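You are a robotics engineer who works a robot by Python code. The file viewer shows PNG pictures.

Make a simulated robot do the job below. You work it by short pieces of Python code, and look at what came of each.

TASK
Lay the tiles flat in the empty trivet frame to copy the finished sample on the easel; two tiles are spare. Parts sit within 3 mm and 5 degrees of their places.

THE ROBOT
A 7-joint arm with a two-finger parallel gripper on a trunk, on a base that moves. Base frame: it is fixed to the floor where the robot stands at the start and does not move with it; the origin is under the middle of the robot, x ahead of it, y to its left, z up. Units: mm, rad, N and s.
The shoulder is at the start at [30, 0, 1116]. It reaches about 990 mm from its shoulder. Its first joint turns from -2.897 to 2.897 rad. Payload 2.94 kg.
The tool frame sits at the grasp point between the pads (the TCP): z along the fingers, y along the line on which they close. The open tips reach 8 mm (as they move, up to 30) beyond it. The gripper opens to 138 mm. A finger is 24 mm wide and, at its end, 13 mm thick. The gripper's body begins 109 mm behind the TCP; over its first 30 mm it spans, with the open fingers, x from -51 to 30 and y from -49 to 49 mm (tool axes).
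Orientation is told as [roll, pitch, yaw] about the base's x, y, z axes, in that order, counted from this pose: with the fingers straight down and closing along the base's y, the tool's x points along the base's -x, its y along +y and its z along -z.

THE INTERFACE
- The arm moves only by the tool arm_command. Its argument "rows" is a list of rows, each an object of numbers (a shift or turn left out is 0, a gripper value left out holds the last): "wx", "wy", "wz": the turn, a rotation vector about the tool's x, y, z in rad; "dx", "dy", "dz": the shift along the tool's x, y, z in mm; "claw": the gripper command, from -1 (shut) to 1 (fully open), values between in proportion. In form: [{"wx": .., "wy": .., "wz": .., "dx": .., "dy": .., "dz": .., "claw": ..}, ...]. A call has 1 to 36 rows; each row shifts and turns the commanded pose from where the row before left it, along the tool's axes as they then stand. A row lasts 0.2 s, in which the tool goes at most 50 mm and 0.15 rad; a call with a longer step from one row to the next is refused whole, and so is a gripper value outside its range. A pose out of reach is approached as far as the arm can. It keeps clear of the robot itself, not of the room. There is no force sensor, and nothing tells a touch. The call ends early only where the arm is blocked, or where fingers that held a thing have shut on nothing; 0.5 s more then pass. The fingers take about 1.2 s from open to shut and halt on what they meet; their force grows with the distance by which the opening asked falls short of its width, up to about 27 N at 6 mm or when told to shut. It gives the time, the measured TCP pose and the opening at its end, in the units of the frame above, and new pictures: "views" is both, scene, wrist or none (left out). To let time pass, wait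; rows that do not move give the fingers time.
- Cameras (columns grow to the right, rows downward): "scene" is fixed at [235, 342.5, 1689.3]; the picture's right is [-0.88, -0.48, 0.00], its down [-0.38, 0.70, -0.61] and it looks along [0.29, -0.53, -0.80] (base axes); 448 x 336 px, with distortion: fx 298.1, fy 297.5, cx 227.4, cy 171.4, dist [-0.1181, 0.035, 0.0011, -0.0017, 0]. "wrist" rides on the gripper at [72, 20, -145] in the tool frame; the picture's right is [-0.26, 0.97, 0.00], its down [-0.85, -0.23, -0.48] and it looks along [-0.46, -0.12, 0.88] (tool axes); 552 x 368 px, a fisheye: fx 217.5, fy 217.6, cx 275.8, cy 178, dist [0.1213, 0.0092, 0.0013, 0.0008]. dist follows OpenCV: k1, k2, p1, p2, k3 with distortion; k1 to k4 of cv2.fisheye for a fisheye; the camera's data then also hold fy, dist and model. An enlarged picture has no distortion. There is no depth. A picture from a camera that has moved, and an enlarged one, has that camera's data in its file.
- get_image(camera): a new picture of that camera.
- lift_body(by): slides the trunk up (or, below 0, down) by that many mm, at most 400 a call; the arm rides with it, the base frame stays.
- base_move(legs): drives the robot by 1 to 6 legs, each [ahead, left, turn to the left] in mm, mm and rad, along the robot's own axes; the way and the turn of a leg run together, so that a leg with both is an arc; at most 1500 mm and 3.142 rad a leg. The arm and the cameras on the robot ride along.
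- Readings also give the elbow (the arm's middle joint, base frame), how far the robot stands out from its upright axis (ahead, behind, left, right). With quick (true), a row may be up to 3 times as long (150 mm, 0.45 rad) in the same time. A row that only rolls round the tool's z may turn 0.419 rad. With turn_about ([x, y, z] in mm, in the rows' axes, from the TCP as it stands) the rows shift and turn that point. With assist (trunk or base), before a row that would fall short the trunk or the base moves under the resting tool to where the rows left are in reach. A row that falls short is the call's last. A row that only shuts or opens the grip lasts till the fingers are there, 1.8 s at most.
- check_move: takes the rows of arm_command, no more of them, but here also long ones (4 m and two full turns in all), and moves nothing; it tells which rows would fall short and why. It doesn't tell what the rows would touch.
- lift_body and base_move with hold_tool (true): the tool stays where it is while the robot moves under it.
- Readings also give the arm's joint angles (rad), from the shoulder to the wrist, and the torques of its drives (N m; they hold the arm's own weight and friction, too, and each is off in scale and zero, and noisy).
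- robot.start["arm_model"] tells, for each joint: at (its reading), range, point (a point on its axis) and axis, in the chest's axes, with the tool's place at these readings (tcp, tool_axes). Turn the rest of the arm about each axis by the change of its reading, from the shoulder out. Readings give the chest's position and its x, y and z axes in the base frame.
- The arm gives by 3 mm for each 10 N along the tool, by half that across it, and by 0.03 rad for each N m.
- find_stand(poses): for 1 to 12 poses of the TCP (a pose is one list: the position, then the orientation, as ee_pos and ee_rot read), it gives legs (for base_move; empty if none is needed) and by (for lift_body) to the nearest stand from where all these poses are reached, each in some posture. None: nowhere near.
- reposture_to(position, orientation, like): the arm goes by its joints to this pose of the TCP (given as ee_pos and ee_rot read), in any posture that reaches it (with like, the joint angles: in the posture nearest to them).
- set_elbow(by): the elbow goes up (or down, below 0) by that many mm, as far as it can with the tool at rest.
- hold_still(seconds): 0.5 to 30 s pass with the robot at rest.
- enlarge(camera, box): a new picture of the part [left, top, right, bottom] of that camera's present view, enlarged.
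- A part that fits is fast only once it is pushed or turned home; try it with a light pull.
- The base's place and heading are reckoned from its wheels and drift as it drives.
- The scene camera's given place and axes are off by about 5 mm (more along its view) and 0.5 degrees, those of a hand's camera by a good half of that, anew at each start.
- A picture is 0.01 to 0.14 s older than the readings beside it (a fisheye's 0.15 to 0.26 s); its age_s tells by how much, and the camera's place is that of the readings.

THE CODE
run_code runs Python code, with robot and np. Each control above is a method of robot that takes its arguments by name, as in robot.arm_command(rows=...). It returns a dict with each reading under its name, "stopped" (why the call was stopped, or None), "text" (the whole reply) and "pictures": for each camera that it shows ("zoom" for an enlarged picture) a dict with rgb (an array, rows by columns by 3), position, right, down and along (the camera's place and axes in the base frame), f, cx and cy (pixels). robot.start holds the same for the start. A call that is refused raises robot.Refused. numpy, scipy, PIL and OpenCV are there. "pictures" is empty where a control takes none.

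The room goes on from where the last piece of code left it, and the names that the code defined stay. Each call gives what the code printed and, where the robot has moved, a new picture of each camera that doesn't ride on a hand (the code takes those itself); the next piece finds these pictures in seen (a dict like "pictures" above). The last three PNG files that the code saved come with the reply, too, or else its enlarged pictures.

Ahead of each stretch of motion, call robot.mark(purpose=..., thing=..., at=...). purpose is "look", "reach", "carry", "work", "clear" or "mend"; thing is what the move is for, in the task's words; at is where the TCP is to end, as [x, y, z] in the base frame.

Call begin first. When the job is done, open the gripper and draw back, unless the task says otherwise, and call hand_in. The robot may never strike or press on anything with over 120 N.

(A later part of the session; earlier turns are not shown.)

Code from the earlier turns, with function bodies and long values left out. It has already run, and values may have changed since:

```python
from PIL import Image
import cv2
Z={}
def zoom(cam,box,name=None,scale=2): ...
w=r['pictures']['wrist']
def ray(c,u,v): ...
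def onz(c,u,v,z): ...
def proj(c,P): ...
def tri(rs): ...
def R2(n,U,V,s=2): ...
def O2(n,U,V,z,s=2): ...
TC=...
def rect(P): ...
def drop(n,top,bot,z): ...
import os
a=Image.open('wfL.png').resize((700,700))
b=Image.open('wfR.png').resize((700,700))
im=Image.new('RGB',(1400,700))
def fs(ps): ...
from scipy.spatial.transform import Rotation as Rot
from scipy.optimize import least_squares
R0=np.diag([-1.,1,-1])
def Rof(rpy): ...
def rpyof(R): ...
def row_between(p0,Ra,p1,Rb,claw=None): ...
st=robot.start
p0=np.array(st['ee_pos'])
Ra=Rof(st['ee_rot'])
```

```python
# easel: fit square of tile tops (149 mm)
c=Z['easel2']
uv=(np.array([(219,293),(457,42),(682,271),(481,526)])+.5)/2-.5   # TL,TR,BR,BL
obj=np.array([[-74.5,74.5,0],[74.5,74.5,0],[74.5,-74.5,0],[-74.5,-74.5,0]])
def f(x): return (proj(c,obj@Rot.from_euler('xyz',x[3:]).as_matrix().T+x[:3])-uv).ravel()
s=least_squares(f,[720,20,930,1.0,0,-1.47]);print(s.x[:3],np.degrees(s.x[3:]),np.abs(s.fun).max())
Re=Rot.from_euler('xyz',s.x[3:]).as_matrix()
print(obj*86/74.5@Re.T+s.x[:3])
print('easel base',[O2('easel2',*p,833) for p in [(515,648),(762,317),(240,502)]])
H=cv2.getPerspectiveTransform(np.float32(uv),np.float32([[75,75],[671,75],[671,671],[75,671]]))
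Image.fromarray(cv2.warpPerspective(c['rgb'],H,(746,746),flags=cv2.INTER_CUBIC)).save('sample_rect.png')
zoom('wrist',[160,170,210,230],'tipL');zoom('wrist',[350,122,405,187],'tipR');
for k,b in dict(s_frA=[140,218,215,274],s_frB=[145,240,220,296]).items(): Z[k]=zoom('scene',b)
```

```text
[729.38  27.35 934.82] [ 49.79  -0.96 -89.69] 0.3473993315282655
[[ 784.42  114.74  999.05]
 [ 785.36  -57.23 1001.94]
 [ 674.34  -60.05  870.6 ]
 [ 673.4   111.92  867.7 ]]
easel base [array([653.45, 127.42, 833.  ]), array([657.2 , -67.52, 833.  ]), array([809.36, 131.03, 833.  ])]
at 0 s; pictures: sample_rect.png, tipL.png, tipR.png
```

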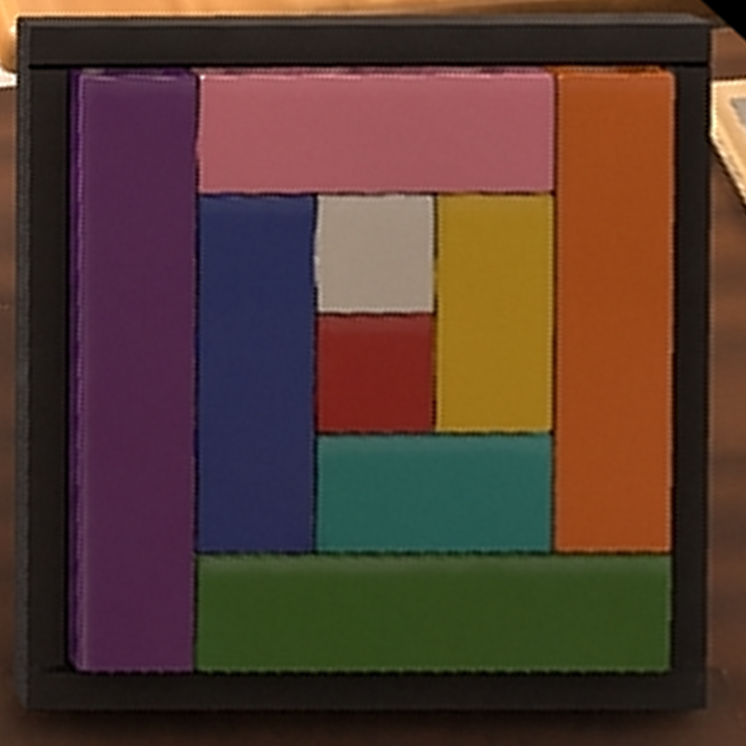

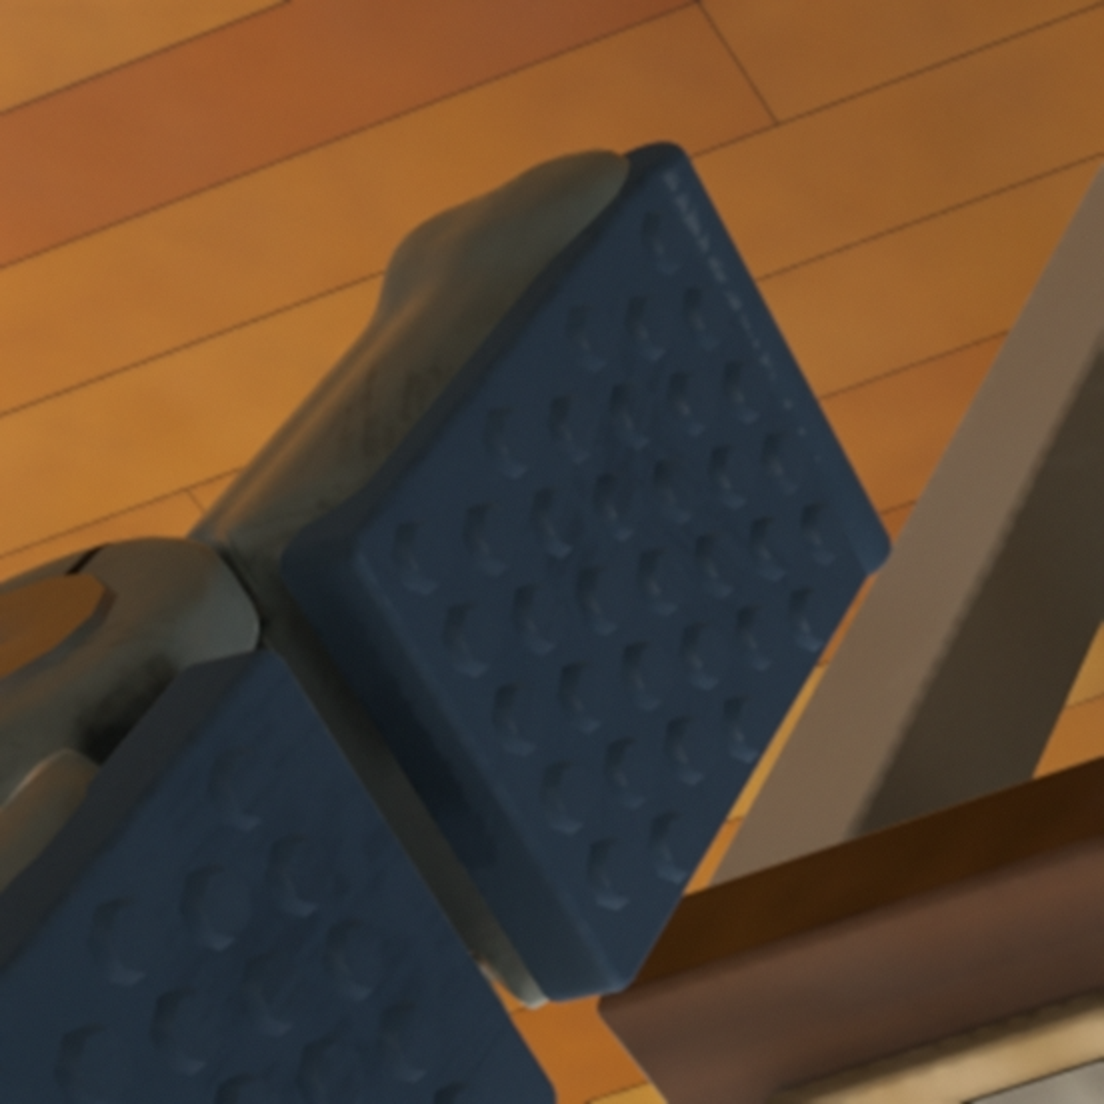

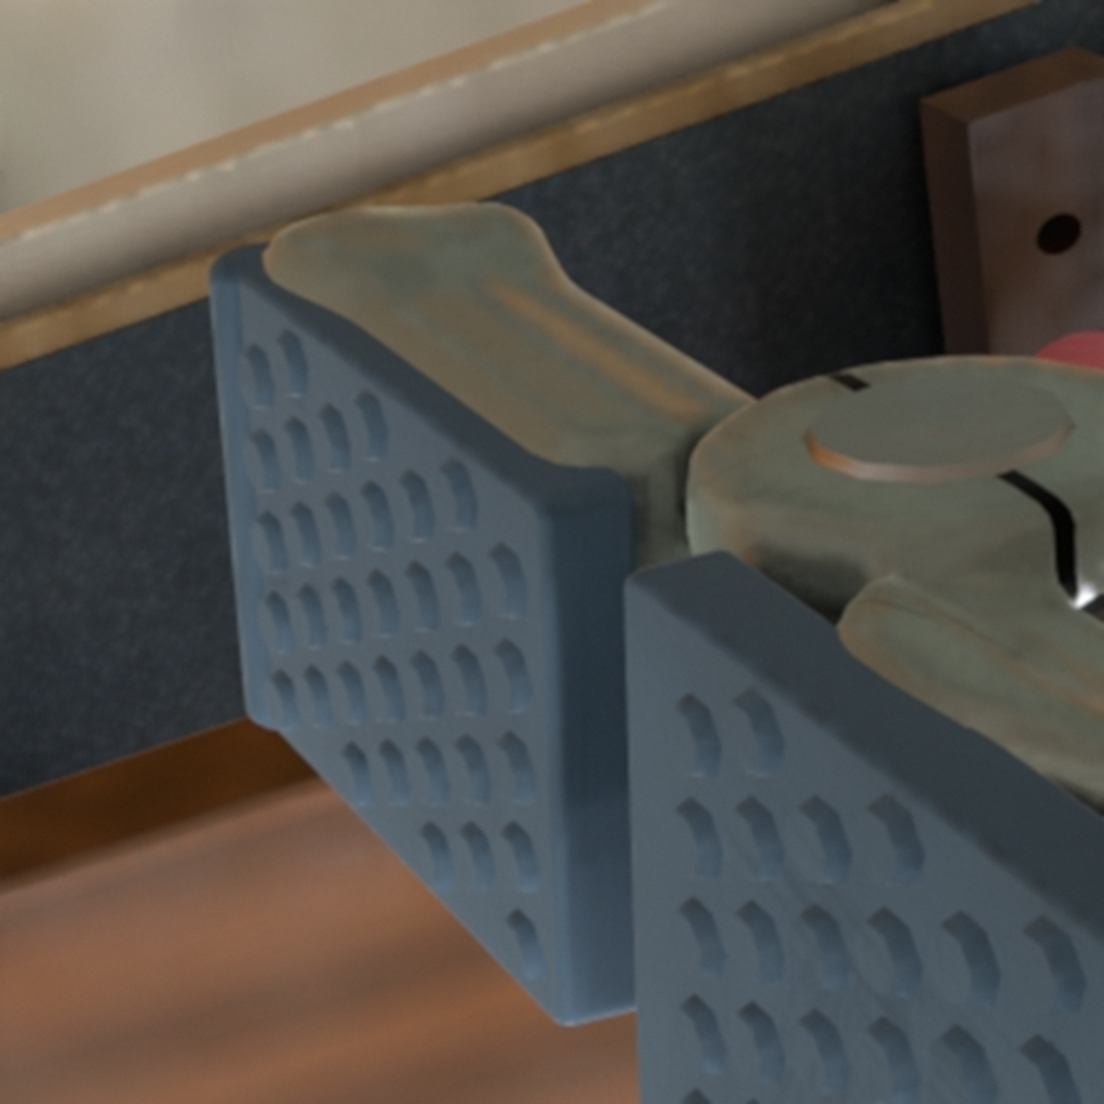

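```python
Rt=Rof(st['ee_rot']);pt=np.array(st['ee_pos'])
print('cam in tool',Rt.T@(w['position']-pt),[Rt.T@w[k] for k in('right','down','along')])
np.set_printoptions(precision=4);print([Rt.T@w[k] for k in('right','down','along')]);np.set_printoptions(precision=2)
def tool_on_y(n,U,V,y,pt,Rt):
    o,d=R2(n,U,V);o=Rt.T@(o-pt);d=Rt.T@d
    return o+d*(y-o[1])/d[1]
for p in [(682,143),(894,553),(352,545),(625,995),(277,655)]: print('L',tool_on_y('tipL',*p,-69.05,pt,Rt))
for p in [(208,262),(247,716),(552,500),(566,1028),(628,578)]: print('R',tool_on_y('tipR',*p,69.05,pt,Rt))
r=robot.get_image(camera='wrist');print(r.keys(),r['text'])
print(type(st['ee_pos']),st['ee_rot'])
zoom('scene',[305,70,400,175],'sgrip');
```

```text
cam in tool [  73.18   20.87 -144.3 ] [array([-0.26,  0.97, -0.  ]), array([-0.85, -0.23, -0.48]), array([-0.46, -0.12,  0.88])]
[array([-0.2623,  0.965 , -0.0006]), array([-0.8484, -0.2308, -0.4765]), array([-0.4599, -0.1245,  0.8792])]
L [ 11.77 -69.05   8.91]
L [-12.   -69.05   8.5 ]
L [ 12.79 -69.05 -25.5 ]
L [-10.42 -69.05 -25.66]
L [ 12.49 -69.05 -32.22]
R [12.04 69.05  8.51]
R [-11.8   69.05   8.34]
R [ 14.22  69.05 -27.83]
R [ -9.1   69.05 -27.42]
R [ 13.57  69.05 -33.84]
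dict_keys(['stopped', 'text', 'taken', 'pictures']) taken
<class 'list'> [0.0, 0.0, 0.001]
at 0 s; pictures: sgrip.png
```

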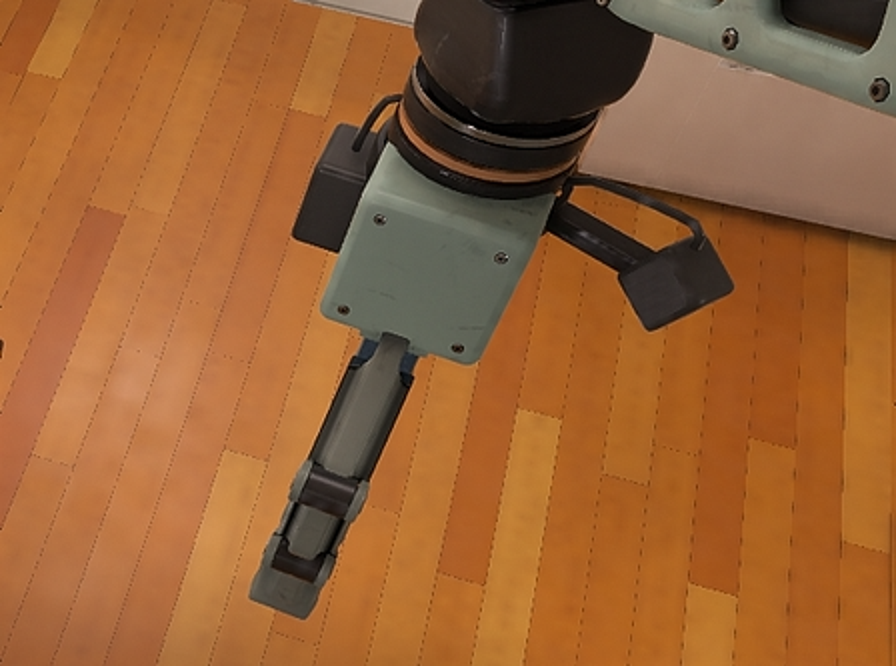

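```python
LOG=[]
robot.mark(purpose='reach',thing='red tile',at=[395,-526,1118])
r=robot.base_move(legs=[[116,-294,0.105]]);print(r['text']);cur=r
print({k:v for k,v in r['pictures']['scene'].items() if k!='rgb'})
w=robot.get_image(camera='wrist')['pictures']['wrist']
Image.fromarray(w['rgb']).resize((1104,736),Image.BICUBIC).save('w.png')
Rt=Rof(cur['ee_rot']);pt=np.array(cur['ee_pos'])
np.set_printoptions(precision=4);print('cam in tool',Rt.T@(w['position']-pt),[Rt.T@w[k] for k in('right','down','along')]);np.set_printoptions(precision=2)
```

```text
clock: 2.9
ee_pos: [398.3, -515.2, 1116.1]
ee_rot: [0.002, 0.001, 0.111]
width: 138.1
joint angles: [0.333, -0.129, -0.52, 2.033, -0.068, 1.222, -0.827]
joint torques: [-0.2, -6.35, 0.31, -6.6, 0.02, 0.15, -0.06]
elbow: [144.1, -289.9, 1476.7]
trunk travel left (down, up): [-336.0, 118.0]
robot x, y, heading: [130.5, -279.6, 0.112]
stands out: [289.0, 283.0, 283.0, 356.0]
chest position: [131.9, -280.2, 1114.4]
chest axes: [[0.994, 0.1096, -0.0003], [-0.1096, 0.994, 0.0009], [0.0004, -0.0009, 1.0]]
{'position': array([ 235. ,  342.5, 1689.3]), 'right': array([-0.88, -0.48,  0.  ]), 'down': array([-0.38,  0.7 , -0.61]), 'along': array([ 0.29, -0.53, -0.8 ]), 'f': 298.1, 'cx': 227.4, 'cy': 171.4, 'fy': 297.5, 'dist': array([-0.12,  0.04,  0.  , -0.  ,  0.  ]), 'model': 'radial', 'age_s': 0.059}
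cam in tool [  74.0726   20.4038 -145.4855] [array([-0.264 ,  0.9645,  0.0002]), array([-0.8481, -0.2321, -0.4762]), array([-0.4594, -0.1258,  0.8794])]
at 3 s; pictures: scene, w.png
```

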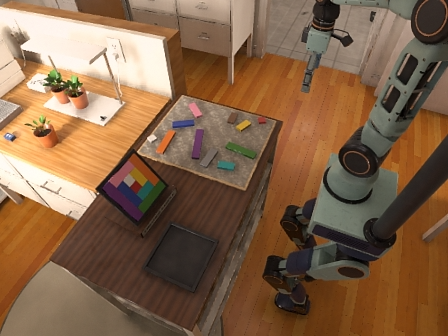

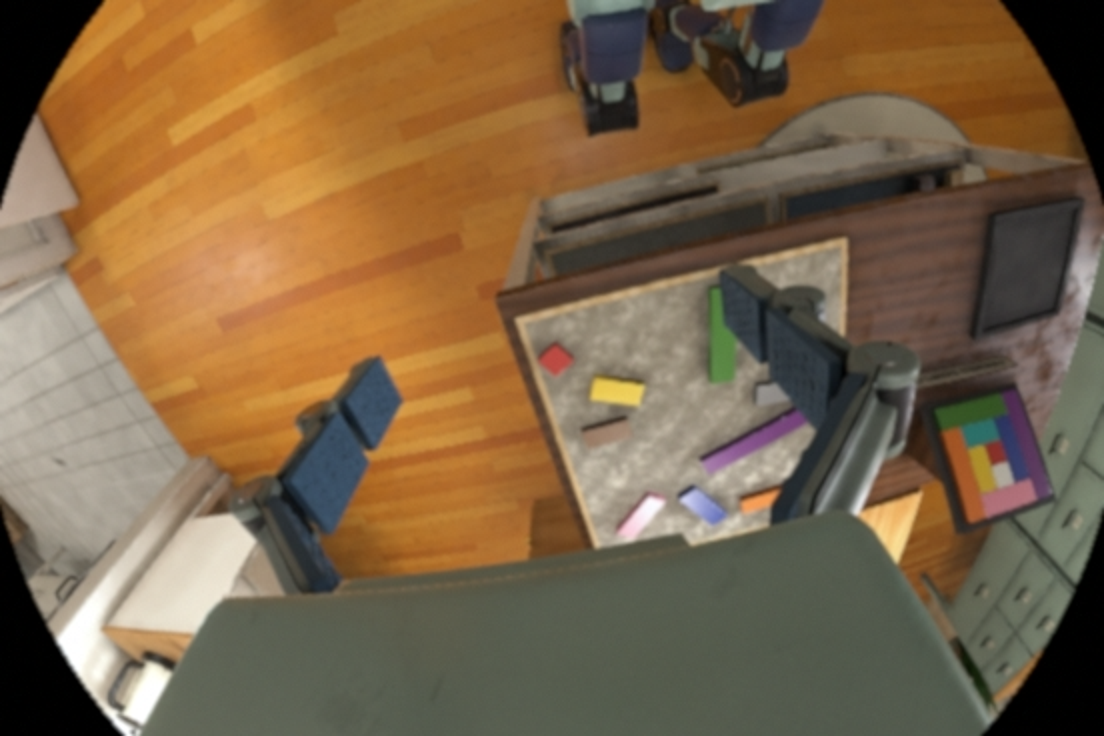

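```python
from scipy.ndimage import map_coordinates, gaussian_filter1d, gaussian_filter
NC=dict(red=1,white=1,yellow=2,teal=2,brown=2,blue=3,pink=3,grey=3,orange=4,green=4,purple=5)
TS={}  # tile poses in scene-camera frame
for k,(n,ps) in TC.items():
    P=[O2(n,*p,846) for p in ps];c,w_,l,a1,a2=rect(P);TS[k]=np.array([c[0],c[1],846,np.radians(a2)])
def Rz(a): return Rot.from_euler('z',a).as_matrix()
def box_edges(c,R,dims,r=0.):
    # c = centre of top face; returns list of (A,B,n1,n2,id)
    L,W,H=dims;h=np.array([L/2-r,W/2-r,H/2-r]);cc=np.array(c)-R[:,2]*H/2;E=[]
    for ax in range(3):
        a1,a2=[i for i in range(3) if i!=ax]
        for s1 in(-1,1):
            for s2 in(-1,1):
                m=cc+R[:,a1]*s1*h[a1]+R[:,a2]*s2*h[a2]
                E.append((m-R[:,ax]*h[ax],m+R[:,ax]*h[ax],R[:,a1]*s1,R[:,a2]*s2,(ax,s1,s2)))
    return E
def rays(c,uv):
    uv=np.atleast_2d(uv);d=np.outer((uv[:,0]-c['cx'])/c['f'],c['right'])+np.outer((uv[:,1]-c['cy'])/c['f'],c['down'])+c['along']
    return d/np.linalg.norm(d,axis=1)[:,None]
def find_edge(c,A,B,rng_mm=2.,step_px=7,trim=0.1,thr=2.0,sig=1.2,pol=0,prior=None):
    img=c.setdefault('_f',c['rgb'].astype(np.float32))
    if (A-c['position'])@c['along']<20 or (B-c['position'])@c['along']<20: return np.zeros((0,2))
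    a,b=proj(c,[A,B]);Lp=np.linalg.norm(b-a)
    if Lp<8: return np.zeros((0,2))
    t=(b-a)/Lp;n=np.array([-t[1],t[0]])
    k=max(3,rng_mm*c['f']/(((A+B)/2-c['position'])@c['along']))
    ss=np.linspace(trim,1-trim,min(200,max(2,int(Lp*(1-2*trim)/step_px))));off=np.arange(-k-4,k+4.01,0.5);out=[]
    Hh,Ww=img.shape[:2]
    for s in ss:
        p=a+(b-a)*s
        g=p[None,None]+off[:,None,None]*n+np.arange(-3,4)[None,:,None]*t
        if g[...,0].min()<1 or g[...,1].min()<1 or g[...,0].max()>Ww-2 or g[...,1].max()>Hh-2: continue
        pr=np.stack([map_coordinates(img[...,ch],[g[...,1],g[...,0]],order=1).mean(1) for ch in range(3)],1)
        d=gaussian_filter1d(pr,sig*2,axis=0,order=1)*2
        gm=np.linalg.norm(d,axis=1) if pol==0 else pol*d.sum(1)/1.73
        i=8+np.argmax(gm[8:-8])
        if gm[i]<thr or gm[i]<gm[i-1] or gm[i]<gm[i+1]: continue
        dd=0.5*(gm[i-1]-gm[i+1])/(gm[i-1]-2*gm[i]+gm[i+1]-1e-9)
        out.append(p+n*(off[i]+0.5*dd))
    return np.array(out).reshape(-1,2)
def line_res(o,D,A,B,nout):
    e=(B-A)/np.linalg.norm(B-A);N=np.cross(D,e);N/=np.linalg.norm(N,axis=1)[:,None]
    N*=np.sign(N@nout+1e-12)[:,None]
    return N@(o-A)
def wzoom(w,P,margin=6,minsz=60):
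    uv=proj(w,P);lo=uv.min(0)-margin;hi=uv.max(0)+margin;m=(lo+hi)/2;h=np.maximum((hi-lo)/2,minsz/2)
    Hh,Ww=w['rgb'].shape[:2]
    b=[int(max(0,m[0]-h[0])),int(max(0,m[1]-h[1])),int(min(Ww,m[0]+h[0]+1)),int(min(Hh,m[1]+h[1]+1))]
    return robot.enlarge(camera='wrist' if w.get('model')=='fisheye' else 'scene',box=b)['pictures']['zoom']
def corners(c,R,dims):
    return np.array([c+R@np.array([sx*dims[0]/2,sy*dims[1]/2,-sz*dims[2]]) for sx in(-1,1) for sy in(-1,1) for sz in(0,1)])
def draw(c,segs=(),pts=(),s=2,col=(0,255,0)):
    im=cv2.resize(np.ascontiguousarray(c['rgb']),None,fx=s,fy=s,interpolation=cv2.INTER_CUBIC)
    for e in segs:
        if min((e[0]-c['position'])@c['along'],(e[1]-c['position'])@c['along'])<10: continue
        a,b=(proj(c,[e[0],e[1]])+.5)*s-.5
        cv2.line(im,tuple(int(v*16) for v in a),tuple(int(v*16) for v in b),col,1,cv2.LINE_AA,4)
    for p in pts:
        p=(np.array(p)+.5)*s-.5;cv2.circle(im,tuple(int(v*16) for v in p),20,(255,255,0),-1,cv2.LINE_AA,4)
    return im
def save(name,ims,cols=None):
    if not isinstance(ims,list): ims=[ims]
    cols=cols or len(ims);h=max(i.shape[0] for i in ims);w_=max(i.shape[1] for i in ims)
    o=np.zeros((h*((len(ims)+cols-1)//cols),w_*cols,3),np.uint8)
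    for j,i in enumerate(ims): o[j//cols*h:j//cols*h+i.shape[0],j%cols*w_:j%cols*w_+i.shape[1]]=i
    Image.fromarray(o).save(name+'.png')
CELL,GAP,TH,RR=30.,1.2,11.,0.6
def dims(k): return (NC[k]*CELL-GAP,CELL-GAP,TH)
ST={'s1':dict(read=cur,w=w,z={})}
ims=[]
for k in ['red','yellow','brown','green','purple','pink','blue']:
    p=TS[k];z=wzoom(w,corners(p[:3],Rz(p[3]),dims(k)),margin=12);ST['s1']['z'][k]=z
    ims.append(draw(z,box_edges(p[:3],Rz(p[3]),dims(k)),s=1))
FS=np.array([518,113,842,np.radians(5.4)])
z=wzoom(w,corners(FS[:3],Rz(FS[3]),(171,171,9)),margin=5);ST['s1']['z']['frame']=z
ims.append(draw(z,box_edges(FS[:3],Rz(FS[3]),(171,171,9)),s=1))
save('o',ims,3)
```

```text
at 3 s; pictures: o.png
```

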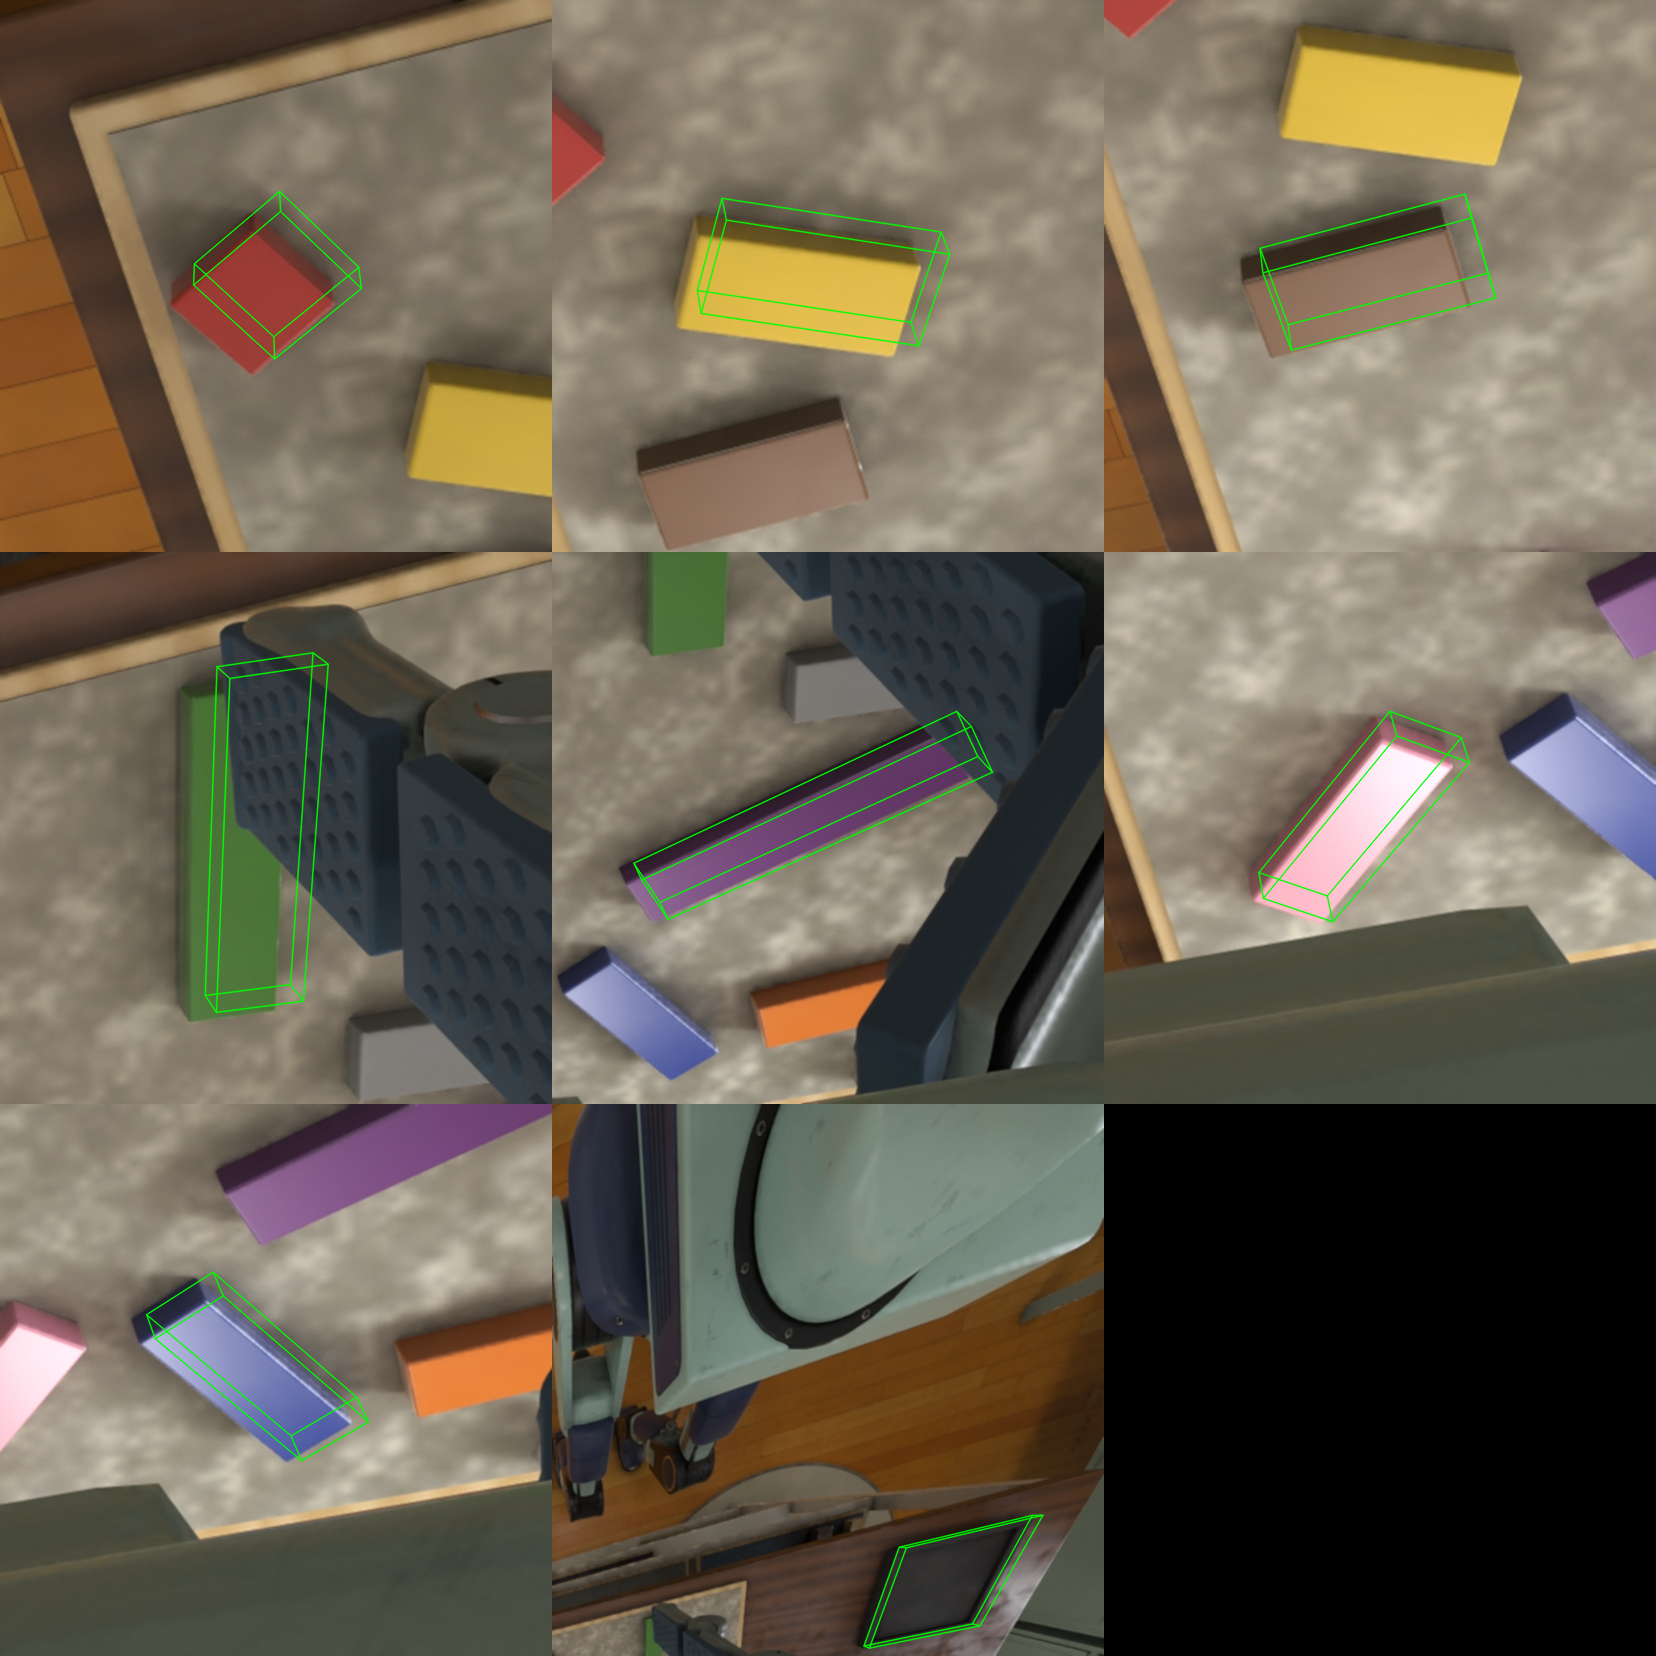

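```python
def vis_edges(c,E,interior=True):
    out=[]
    for A,B,n1,n2,i in E:
        v=c['position']-(A+B)/2;v=v/np.linalg.norm(v);f1,f2=n1@v,n2@v
        if f1>0 and f2>0:
            if interior and min(f1,f2)>0.2 and i[0]!=2: out.append((A,B,n1,n2,i,'i'))
        elif f1>0 or f2>0:
            if max(f1,f2)>0.13: out.append((A,B,n1,n2,i,'s'))
    return out
def coarse(c,cen,R,dm,rng=12,step=1.):
    img=c['rgb'].astype(np.float32)
    sg=max(1.5,0.5*step*c['f']/((cen-c['position'])@c['along']))
    gx=gaussian_filter(img,(sg,sg,0),order=(0,1,0));gy=gaussian_filter(img,(sg,sg,0),order=(1,0,0))
    P=[];N=[]
    for A,B,*_ in vis_edges(c,box_edges(cen,R,dm),False):
        a,b=proj(c,[A,B]);t=(b-a)/np.linalg.norm(b-a)
        for s in np.linspace(.1,.9,int(min(12,max(2,np.linalg.norm(B-A)/3)))): P.append(A+(B-A)*s);N.append([-t[1],t[0]])
    P=np.array(P);N=np.array(N);best=(-1,None)
    for dx in np.arange(-rng,rng+.01,step):
        for dy in np.arange(-rng,rng+.01,step):
            uv=np.round(proj(c,P+[dx,dy,0])).astype(int);u=np.clip(uv[:,0],0,img.shape[1]-1);v=np.clip(uv[:,1],0,img.shape[0]-1)
            sc=np.sqrt(np.linalg.norm(gx[v,u]*N[:,:1]+gy[v,u]*N[:,1:],axis=1)).mean()
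            if sc>best[0]: best=(sc,np.array([dx,dy,0]))
    return cen+best[1]
def observe(c,E,rng,interior=True,**kw):
    ob=[]
    for A,B,n1,n2,i,ty in vis_edges(c,E,interior):
        uv=find_edge(c,A,B,rng,**kw)
        if len(uv): ob.append(dict(id=i,ty=ty,uv=uv,D=rays(c,uv)))
    return ob
def ob_res(ob,E,o,Rc=None,r=0.):
    Ed={e[4]:e for e in E};out=[]
    for b in ob:
        A,B,n1,n2,_=Ed[b['id']];D=b['D'] if Rc is None else b['D']@Rc.T
        if b['ty']=='s':
            v=o-(A+B)/2;no=np.cross(v,B-A);no*=np.sign(no@(n1+n2))
            out.append(line_res(o,D,A,B,no)-r)
        else:
            sh=(n1+n2)*r/1.414;out.append(line_res(o,D,A+sh,B+sh,n1-n2)*0.6)
    return np.concatenate(out) if out else np.zeros(0)
def fit_tile(c,k,p,rng=12,show=False):
    p=np.array(p,float);dm=dims(k)
    if rng: p[:3]=coarse(c,p[:3],Rz(p[3]),dm,rng)
    for rg in(2.,1.2,1.0):
        ob=observe(c,box_edges(p[:3],Rz(p[3]),dm,RR*.3),rg)
        s=least_squares(lambda x:ob_res(ob,box_edges([x[0],x[1],p[2]],Rz(x[2]),dm,RR),c['position'],r=RR),p[[0,1,3]],loss='cauchy',f_scale=0.3)
        p[[0,1,3]]=s.x
    return p,ob,np.median(np.abs(s.fun))
OBS=[]  # (station,object,obs)
CAM={'scene':Z['sA']['position'],'s1':w['position']}
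TP={};ims=[]
for k,(n,_) in TC.items():
    p,ob,e=fit_tile(Z[n],k,TS[k],0);TS[k]=p;OBS.append(('scene',k,ob));TP[k]=p+[4,-6,0,0]
for k in ['red','yellow','brown','pink','blue']:
    z=ST['s1']['z'][k];p,ob,e=fit_tile(z,k,TS[k]);OBS.append(('s1',k,ob));TP[k]=p
    print(k,p[:3],np.degrees(p[3]).round(2),p-TS[k],round(e,2))
    ims.append(draw(z,vis_edges(z,box_edges(p[:3],Rz(p[3]),dims(k))),np.vstack([b['uv'] for b in ob]),s=1))
save('o',ims,3)
class PV:
    def __init__(s): s.i={};s.x=[];s.sig=[]
    def add(s,n,v,sig):
        v=np.atleast_1d(v).astype(float);s.i[n]=slice(len(s.x),len(s.x)+len(v));s.x+=list(v);s.sig+=list(np.broadcast_to(sig,v.shape))
    def solve(s,fn,sc=0.3):
        x0=np.array(s.x);sg=np.array(s.sig);u=np.zeros(len(x0))
        g=lambda u:{n:(x0+u*sg)[i] for n,i in s.i.items()}
        W=None
        for it in range(4):
            r,wt=fn(g(u));W=wt/np.sqrt(1+(r/(sc*[30,3,1,1][it]))**2)
            so=least_squares(lambda u:np.concatenate([fn(g(u))[0]*W,u]),u,method='lm',max_nfev=3*len(u));u=so.x
        sd=np.sqrt(np.diag(np.linalg.inv(so.jac.T@so.jac)))*sg
        return g(u),{n:sd[i] for n,i in s.i.items()},fn(g(u))[0]
pv=PV();pv.add('dim',[30,1.2,11],[0.02,1,2]);pv.add('z',846,10)
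pv.add('scene',np.zeros(6),[10,10,8,.01,.01,.02]);pv.add('s1',np.zeros(6),[.1,.1,.1,.004,.004,.001])
for k in TP: pv.add(k,TP[k][[0,1,3]],[30,30,.1])
def fn(g):
    rs=[];ws=[]
    for s_,k,ob in OBS:
        ce,ga,th=g['dim'];t=g[k]
        r=ob_res(ob,box_edges([t[0],t[1],g['z'][0]],Rz(t[2]),(NC[k]*ce-ga,ce-ga,th),RR),CAM[s_]+g[s_][:3],Rot.from_rotvec(g[s_][3:]).as_matrix(),RR)
        rs.append(r);ws.append(np.full(len(r),1/0.6 if s_=='scene' else 1/0.4))
    return np.concatenate(rs),np.concatenate(ws)
import time;t0=time.time()
g,sd,r=pv.solve(fn);print(time.time()-t0,np.median(np.abs(r)))
np.set_printoptions(precision=3)
for k in g: print(k,g[k],sd[k])
```

```text
red [ 551.74 -534.08  846.  ] 126.35 [ 4.72 -6.56  0.    0.03] 0.08
yellow [ 603.26 -470.37  846.  ] 71.95 [ 3.19 -7.15  0.    0.  ] 0.08
brown [ 662.98 -487.35  846.  ] 99.38 [ 2.25 -6.59  0.    0.01] 0.1
pink [ 836.74 -450.77  846.  ] 145.55 [12.38 -2.6   0.    0.01] 0.03
blue [ 822.95 -360.42  846.  ] -143.19 [ 0.49 -5.96  0.    0.01] 0.11
10.394734859466553 0.1411055322164483
dim [30.     0.679 10.976] [0.02  0.133 0.13 ]
z [838.371] [1.898]
scene [-18.854 -22.389  11.225   0.016  -0.      0.023] [5.042 4.057 4.358 0.003 0.003 0.003]
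s1 [ 0.002  0.002 -0.001  0.002  0.01  -0.   ] [0.1   0.1   0.1   0.003 0.002 0.001]
green [ 548.377 -344.672    0.023] [1.2   1.451 0.005]
teal [ 560.576 -252.578    0.318] [1.372 1.534 0.012]
purple [ 711.687 -293.026    2.029] [1.51  1.44  0.005]
grey [ 635.354 -253.924    1.609] [1.439 1.495 0.008]
yellow [ 602.319 -469.226    1.257] [1.172 1.36  0.005]
brown [ 662.213 -486.404    1.728] [1.385 1.385 0.006]
red [ 550.347 -533.742    2.205] [1.082 1.402 0.008]
white [ 886.053 -225.65     2.807] [1.998 1.504 0.023]
orange [ 826.669 -238.949    1.776] [1.821 1.473 0.005]
blue [ 822.259 -358.634   -2.496] [1.827 1.451 0.003]
pink [ 835.826 -449.798    2.534] [1.931 1.369 0.005]
at 3 s; pictures: o.png
```

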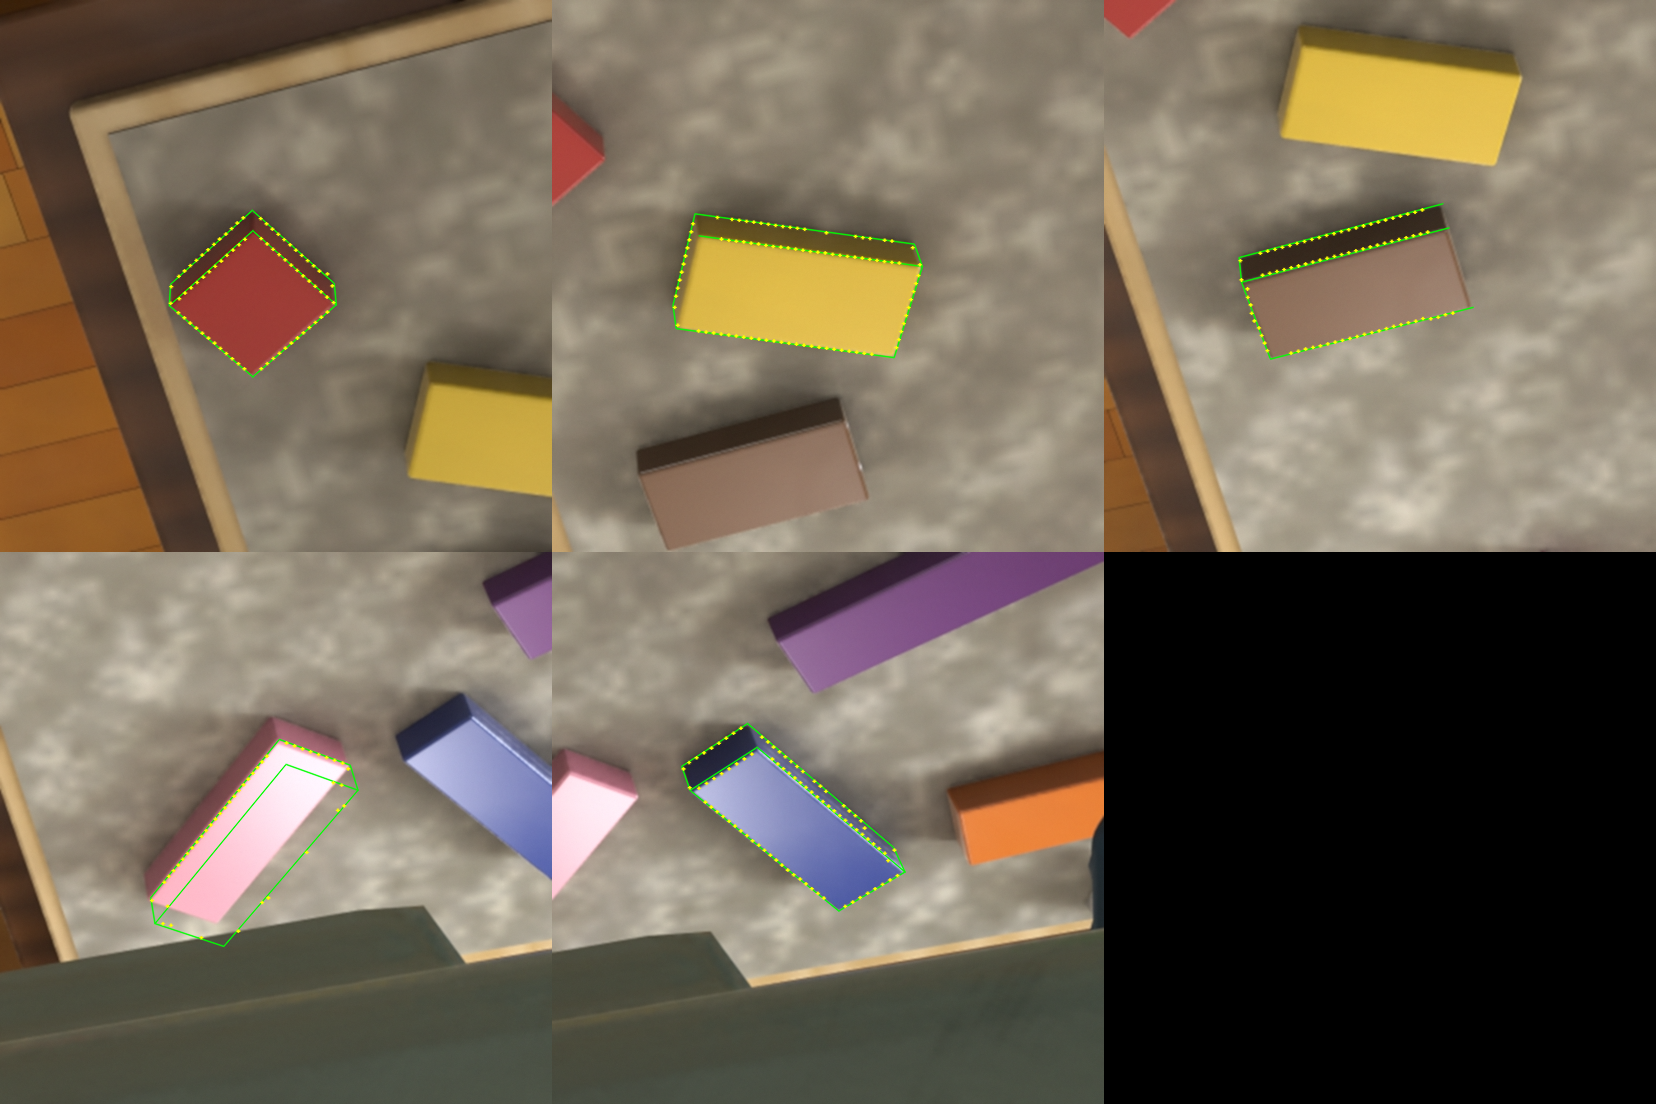

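```python
OBS=[o for o in OBS if not(o[0]=='s1' and o[1]=='pink')]
p,ob,e=fit_tile(ST['s1']['z']['pink'],'pink',TS['pink']+[1,-6,0,0],3);OBS.append(('s1','pink',ob));TP['pink']=p;print(p,e)
pv.x[pv.i['pink']]=list(p[[0,1,3]])
g,sd,r=pv.solve(fn);print(np.median(np.abs(r)))
for k in g: print(k,g[k],sd[k])
for k in TP: TP[k]=np.array([g[k][0],g[k][1],g['z'][0],g[k][2]])
from scipy.spatial.transform import Slerp
from scipy.interpolate import BSpline
CP=[np.array(cur['ee_pos']),Rof(cur['ee_rot'])]
def claw(wd): return float(np.clip(wd/69.-1,-1,1))
def plan(ctrl,R1,v=42,wmax=0.13,rot=(0.,1.),nmin=3,open_at=None):
    # smooth B-spline from commanded pose through control points, eased in and out
    P=np.array([CP[0]]+[np.array(c,float) for c in ctrl]);k=min(2,len(P)-1)
    sp=BSpline(np.r_[[0]*k,np.linspace(0,1,len(P)-k+1),[1]*k],P,k);Q=sp(np.linspace(0,1,800))
    S=np.r_[0,np.cumsum(np.linalg.norm(np.diff(Q,axis=0),axis=1))]
    rv=Rot.from_matrix(CP[1].T@R1).as_rotvec()
    def ease(t,a=0.3):
        t=np.clip(t,0,1);return np.where(t<a,t*t/(2*a),np.where(t>1-a,1-a-(1-t)**2/(2*a),t-a/2))/(1-a)
    for n in range(nmin,37):
        t=np.linspace(0,1,n+1);s=ease(t)*S[-1];f=ease((t-rot[0])/(rot[1]-rot[0]),0.2)
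        if np.diff(s).max()<=v and np.diff(f).max()*np.linalg.norm(rv)<=wmax: break
    ps=np.stack([np.interp(s,S,Q[:,i]) for i in range(3)],1);Rs=[CP[1]@Rot.from_rotvec(rv*x).as_matrix() for x in f]
    rows=[row_between(ps[i],Rs[i],ps[i+1],Rs[i+1]) for i in range(n)]
    if open_at:
        i=int(np.argmax(s[1:]>=open_at[0]));rows[i]['claw']=claw(open_at[1])
    return rows,ps,Rs
def run(rows,quiet=False):
    global cur
    r=robot.arm_command(rows=rows);cur=r
    for q in rows:
        CP[0]=CP[0]+CP[1]@np.array([q.get(a,0) for a in('dx','dy','dz')]);CP[1]=CP[1]@Rot.from_rotvec([q.get(a,0) for a in('wx','wy','wz')]).as_matrix()
    LOG.append((CP[0].copy(),CP[1].copy(),r))
    print('stopped',r['stopped'],'| t',r['clock'],'pos',r['ee_pos'],'rot',r['ee_rot'],'w',r['width'],'| err',np.array(r['ee_pos'])-CP[0],np.array(r['ee_rot'])-rpyof(CP[1]))
    print('  q',r['joint angles'],'tau',r['joint torques'],'chest',r['chest position'],'elbow',r['elbow'])
    return r
def station(name):
    w=robot.get_image(camera='wrist')['pictures']['wrist'];ST[name]=dict(read=cur,w=w,z={},cp=(CP[0].copy(),CP[1].copy()));CAM[name]=w['position']
    Rt=Rof(cur['ee_rot']);print('cam in tool',Rt.T@(w['position']-cur['ee_pos']))
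    return w
rows,ps,Rs=plan([[TP['red'][0],TP['red'][1],1010],[TP['red'][0],TP['red'][1],912]],Rof([0,0,TP['red'][3]-np.pi/2]),open_at=(0,46),rot=(0,.85))
print(len(rows),robot.check_move(rows=rows)['text'])
robot.mark(purpose='reach',thing='red tile',at=[float(x) for x in ps[-1]])
run(rows);w=station('red_h')
Image.fromarray(w['rgb']).resize((1104,736),Image.BICUBIC).save('w.png')
```

```text
[ 824.742 -452.924  846.       2.546] 0.21919413841640492
0.11027862433238195
dim [30.     0.627 11.181] [0.02  0.11  0.116]
z [839.49] [1.676]
scene [ -0.349 -12.593   2.183   0.006   0.003   0.01 ] [3.94  3.518 3.306 0.002 0.003 0.003]
s1 [-0.     0.001  0.    -0.001  0.001 -0.   ] [0.1   0.1   0.1   0.002 0.002 0.001]
green [ 554.341 -345.024    0.011] [0.787 1.156 0.005]
teal [ 567.081 -252.85     0.31 ] [0.956 1.295 0.011]
purple [ 716.907 -294.946    2.018] [1.071 1.22  0.005]
grey [ 641.415 -254.836    1.601] [1.003 1.276 0.008]
yellow [ 607.282 -470.432    1.257] [0.759 1.016 0.004]
brown [ 667.966 -487.775    1.733] [0.898 1.032 0.005]
red [ 555.017 -535.134    2.205] [0.686 1.004 0.008]
white [ 890.166 -229.349    2.796] [1.501 1.302 0.022]
orange [ 831.463 -242.025    1.768] [1.337 1.278 0.005]
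blue [ 829.986 -358.91    -2.498] [1.291 1.198 0.003]
pink [ 831.766 -452.654    2.545] [1.281 1.097 0.003]
10 every row is in reach
stopped None | t 5.4 pos [553.8, -533.4, 912.1] rot [-0.002, -0.001, 0.63] w 45.4 | err [-1.217  1.734  0.1  ] [-0.002 -0.001 -0.005]
  q [0.41, 0.527, -0.353, 1.88, 0.253, 0.777, -1.422] tau [-0.45, -16.51, -1.93, -4.31, -0.07, -0.02, 0.02] chest [132.0, -279.4, 1115.2] elbow [357.3, -350.1, 1409.5]
cam in tool [  73.337   20.119 -145.214]
at 5 s; pictures: scene, w.png
```

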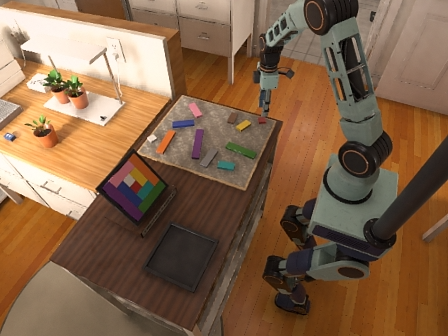

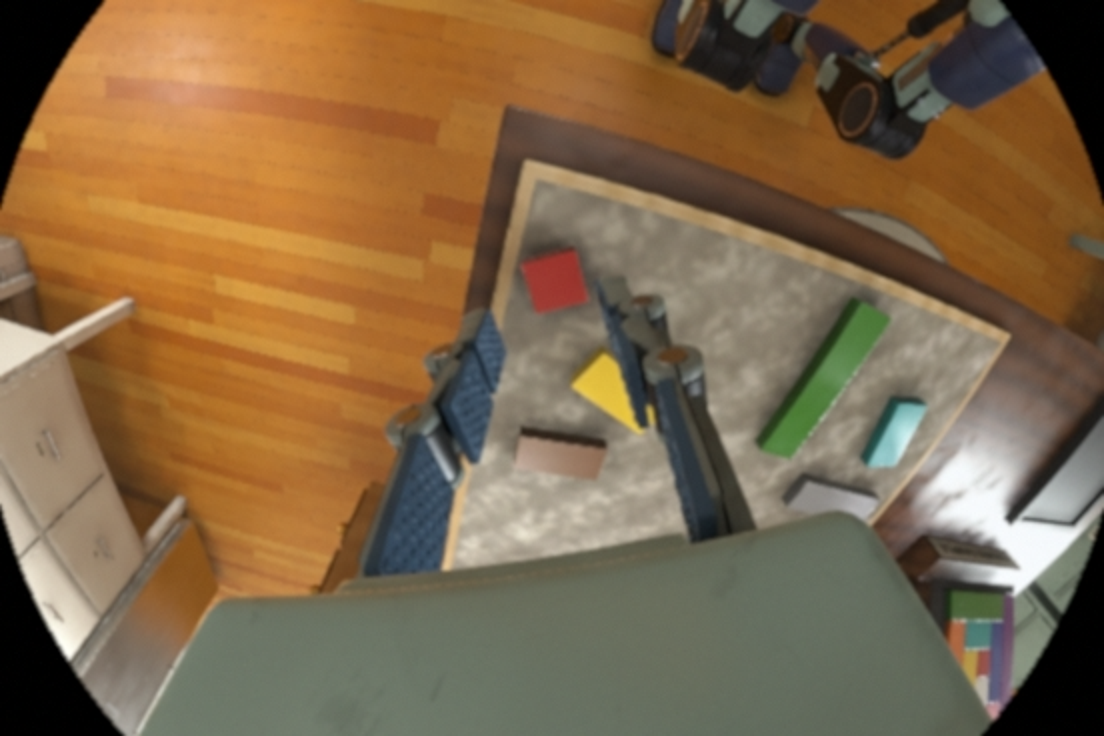

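```python
def look_tiles(name,ks,rng=4,cols=3):
    w=ST[name]['w'];ims=[];out={}
    for k in ks:
        p=TP[k];z=wzoom(w,corners(p[:3],Rz(p[3]),dims(k)),margin=9);ST[name]['z'][k]=z
        p,ob,e=fit_tile(z,k,TP[k],rng);OBS.append((name,k,ob));out[k]=p
        print(k,p[:3],np.degrees(p[3]).round(2),p-TP[k],round(e,2))
        ims.append(draw(z,vis_edges(z,box_edges(p[:3],Rz(p[3]),dims(k))),np.vstack([b['uv'] for b in ob]),s=1))
    save('o',ims,min(cols,len(ims)));return out
GAP=0.7;TH=11.1
look_tiles('red_h',['red','brown','green','teal','grey','yellow'])
zoom('wrist',[230,125,325,210],'tips46');
```

```text
red [ 551.824 -531.122  839.49 ] 126.22 [-3.193  4.011  0.    -0.002] 0.05
brown [ 664.517 -484.379  839.49 ] 99.61 [-3.449  3.396  0.     0.005] 0.16
green [ 551.24  -342.646  839.49 ] 0.89 [-3.101  2.378  0.     0.004] 0.12
teal [ 564.755 -248.907  839.49 ] 17.96 [-2.326  3.943  0.     0.003] 0.23
grey [ 637.355 -252.367  839.49 ] 91.58 [-4.061  2.47   0.    -0.003] 0.14
yellow [ 603.693 -466.644  839.49 ] 72.03 [-3.588  3.788  0.     0.   ] 0.05
at 5 s; pictures: o.png, tips46.png
```

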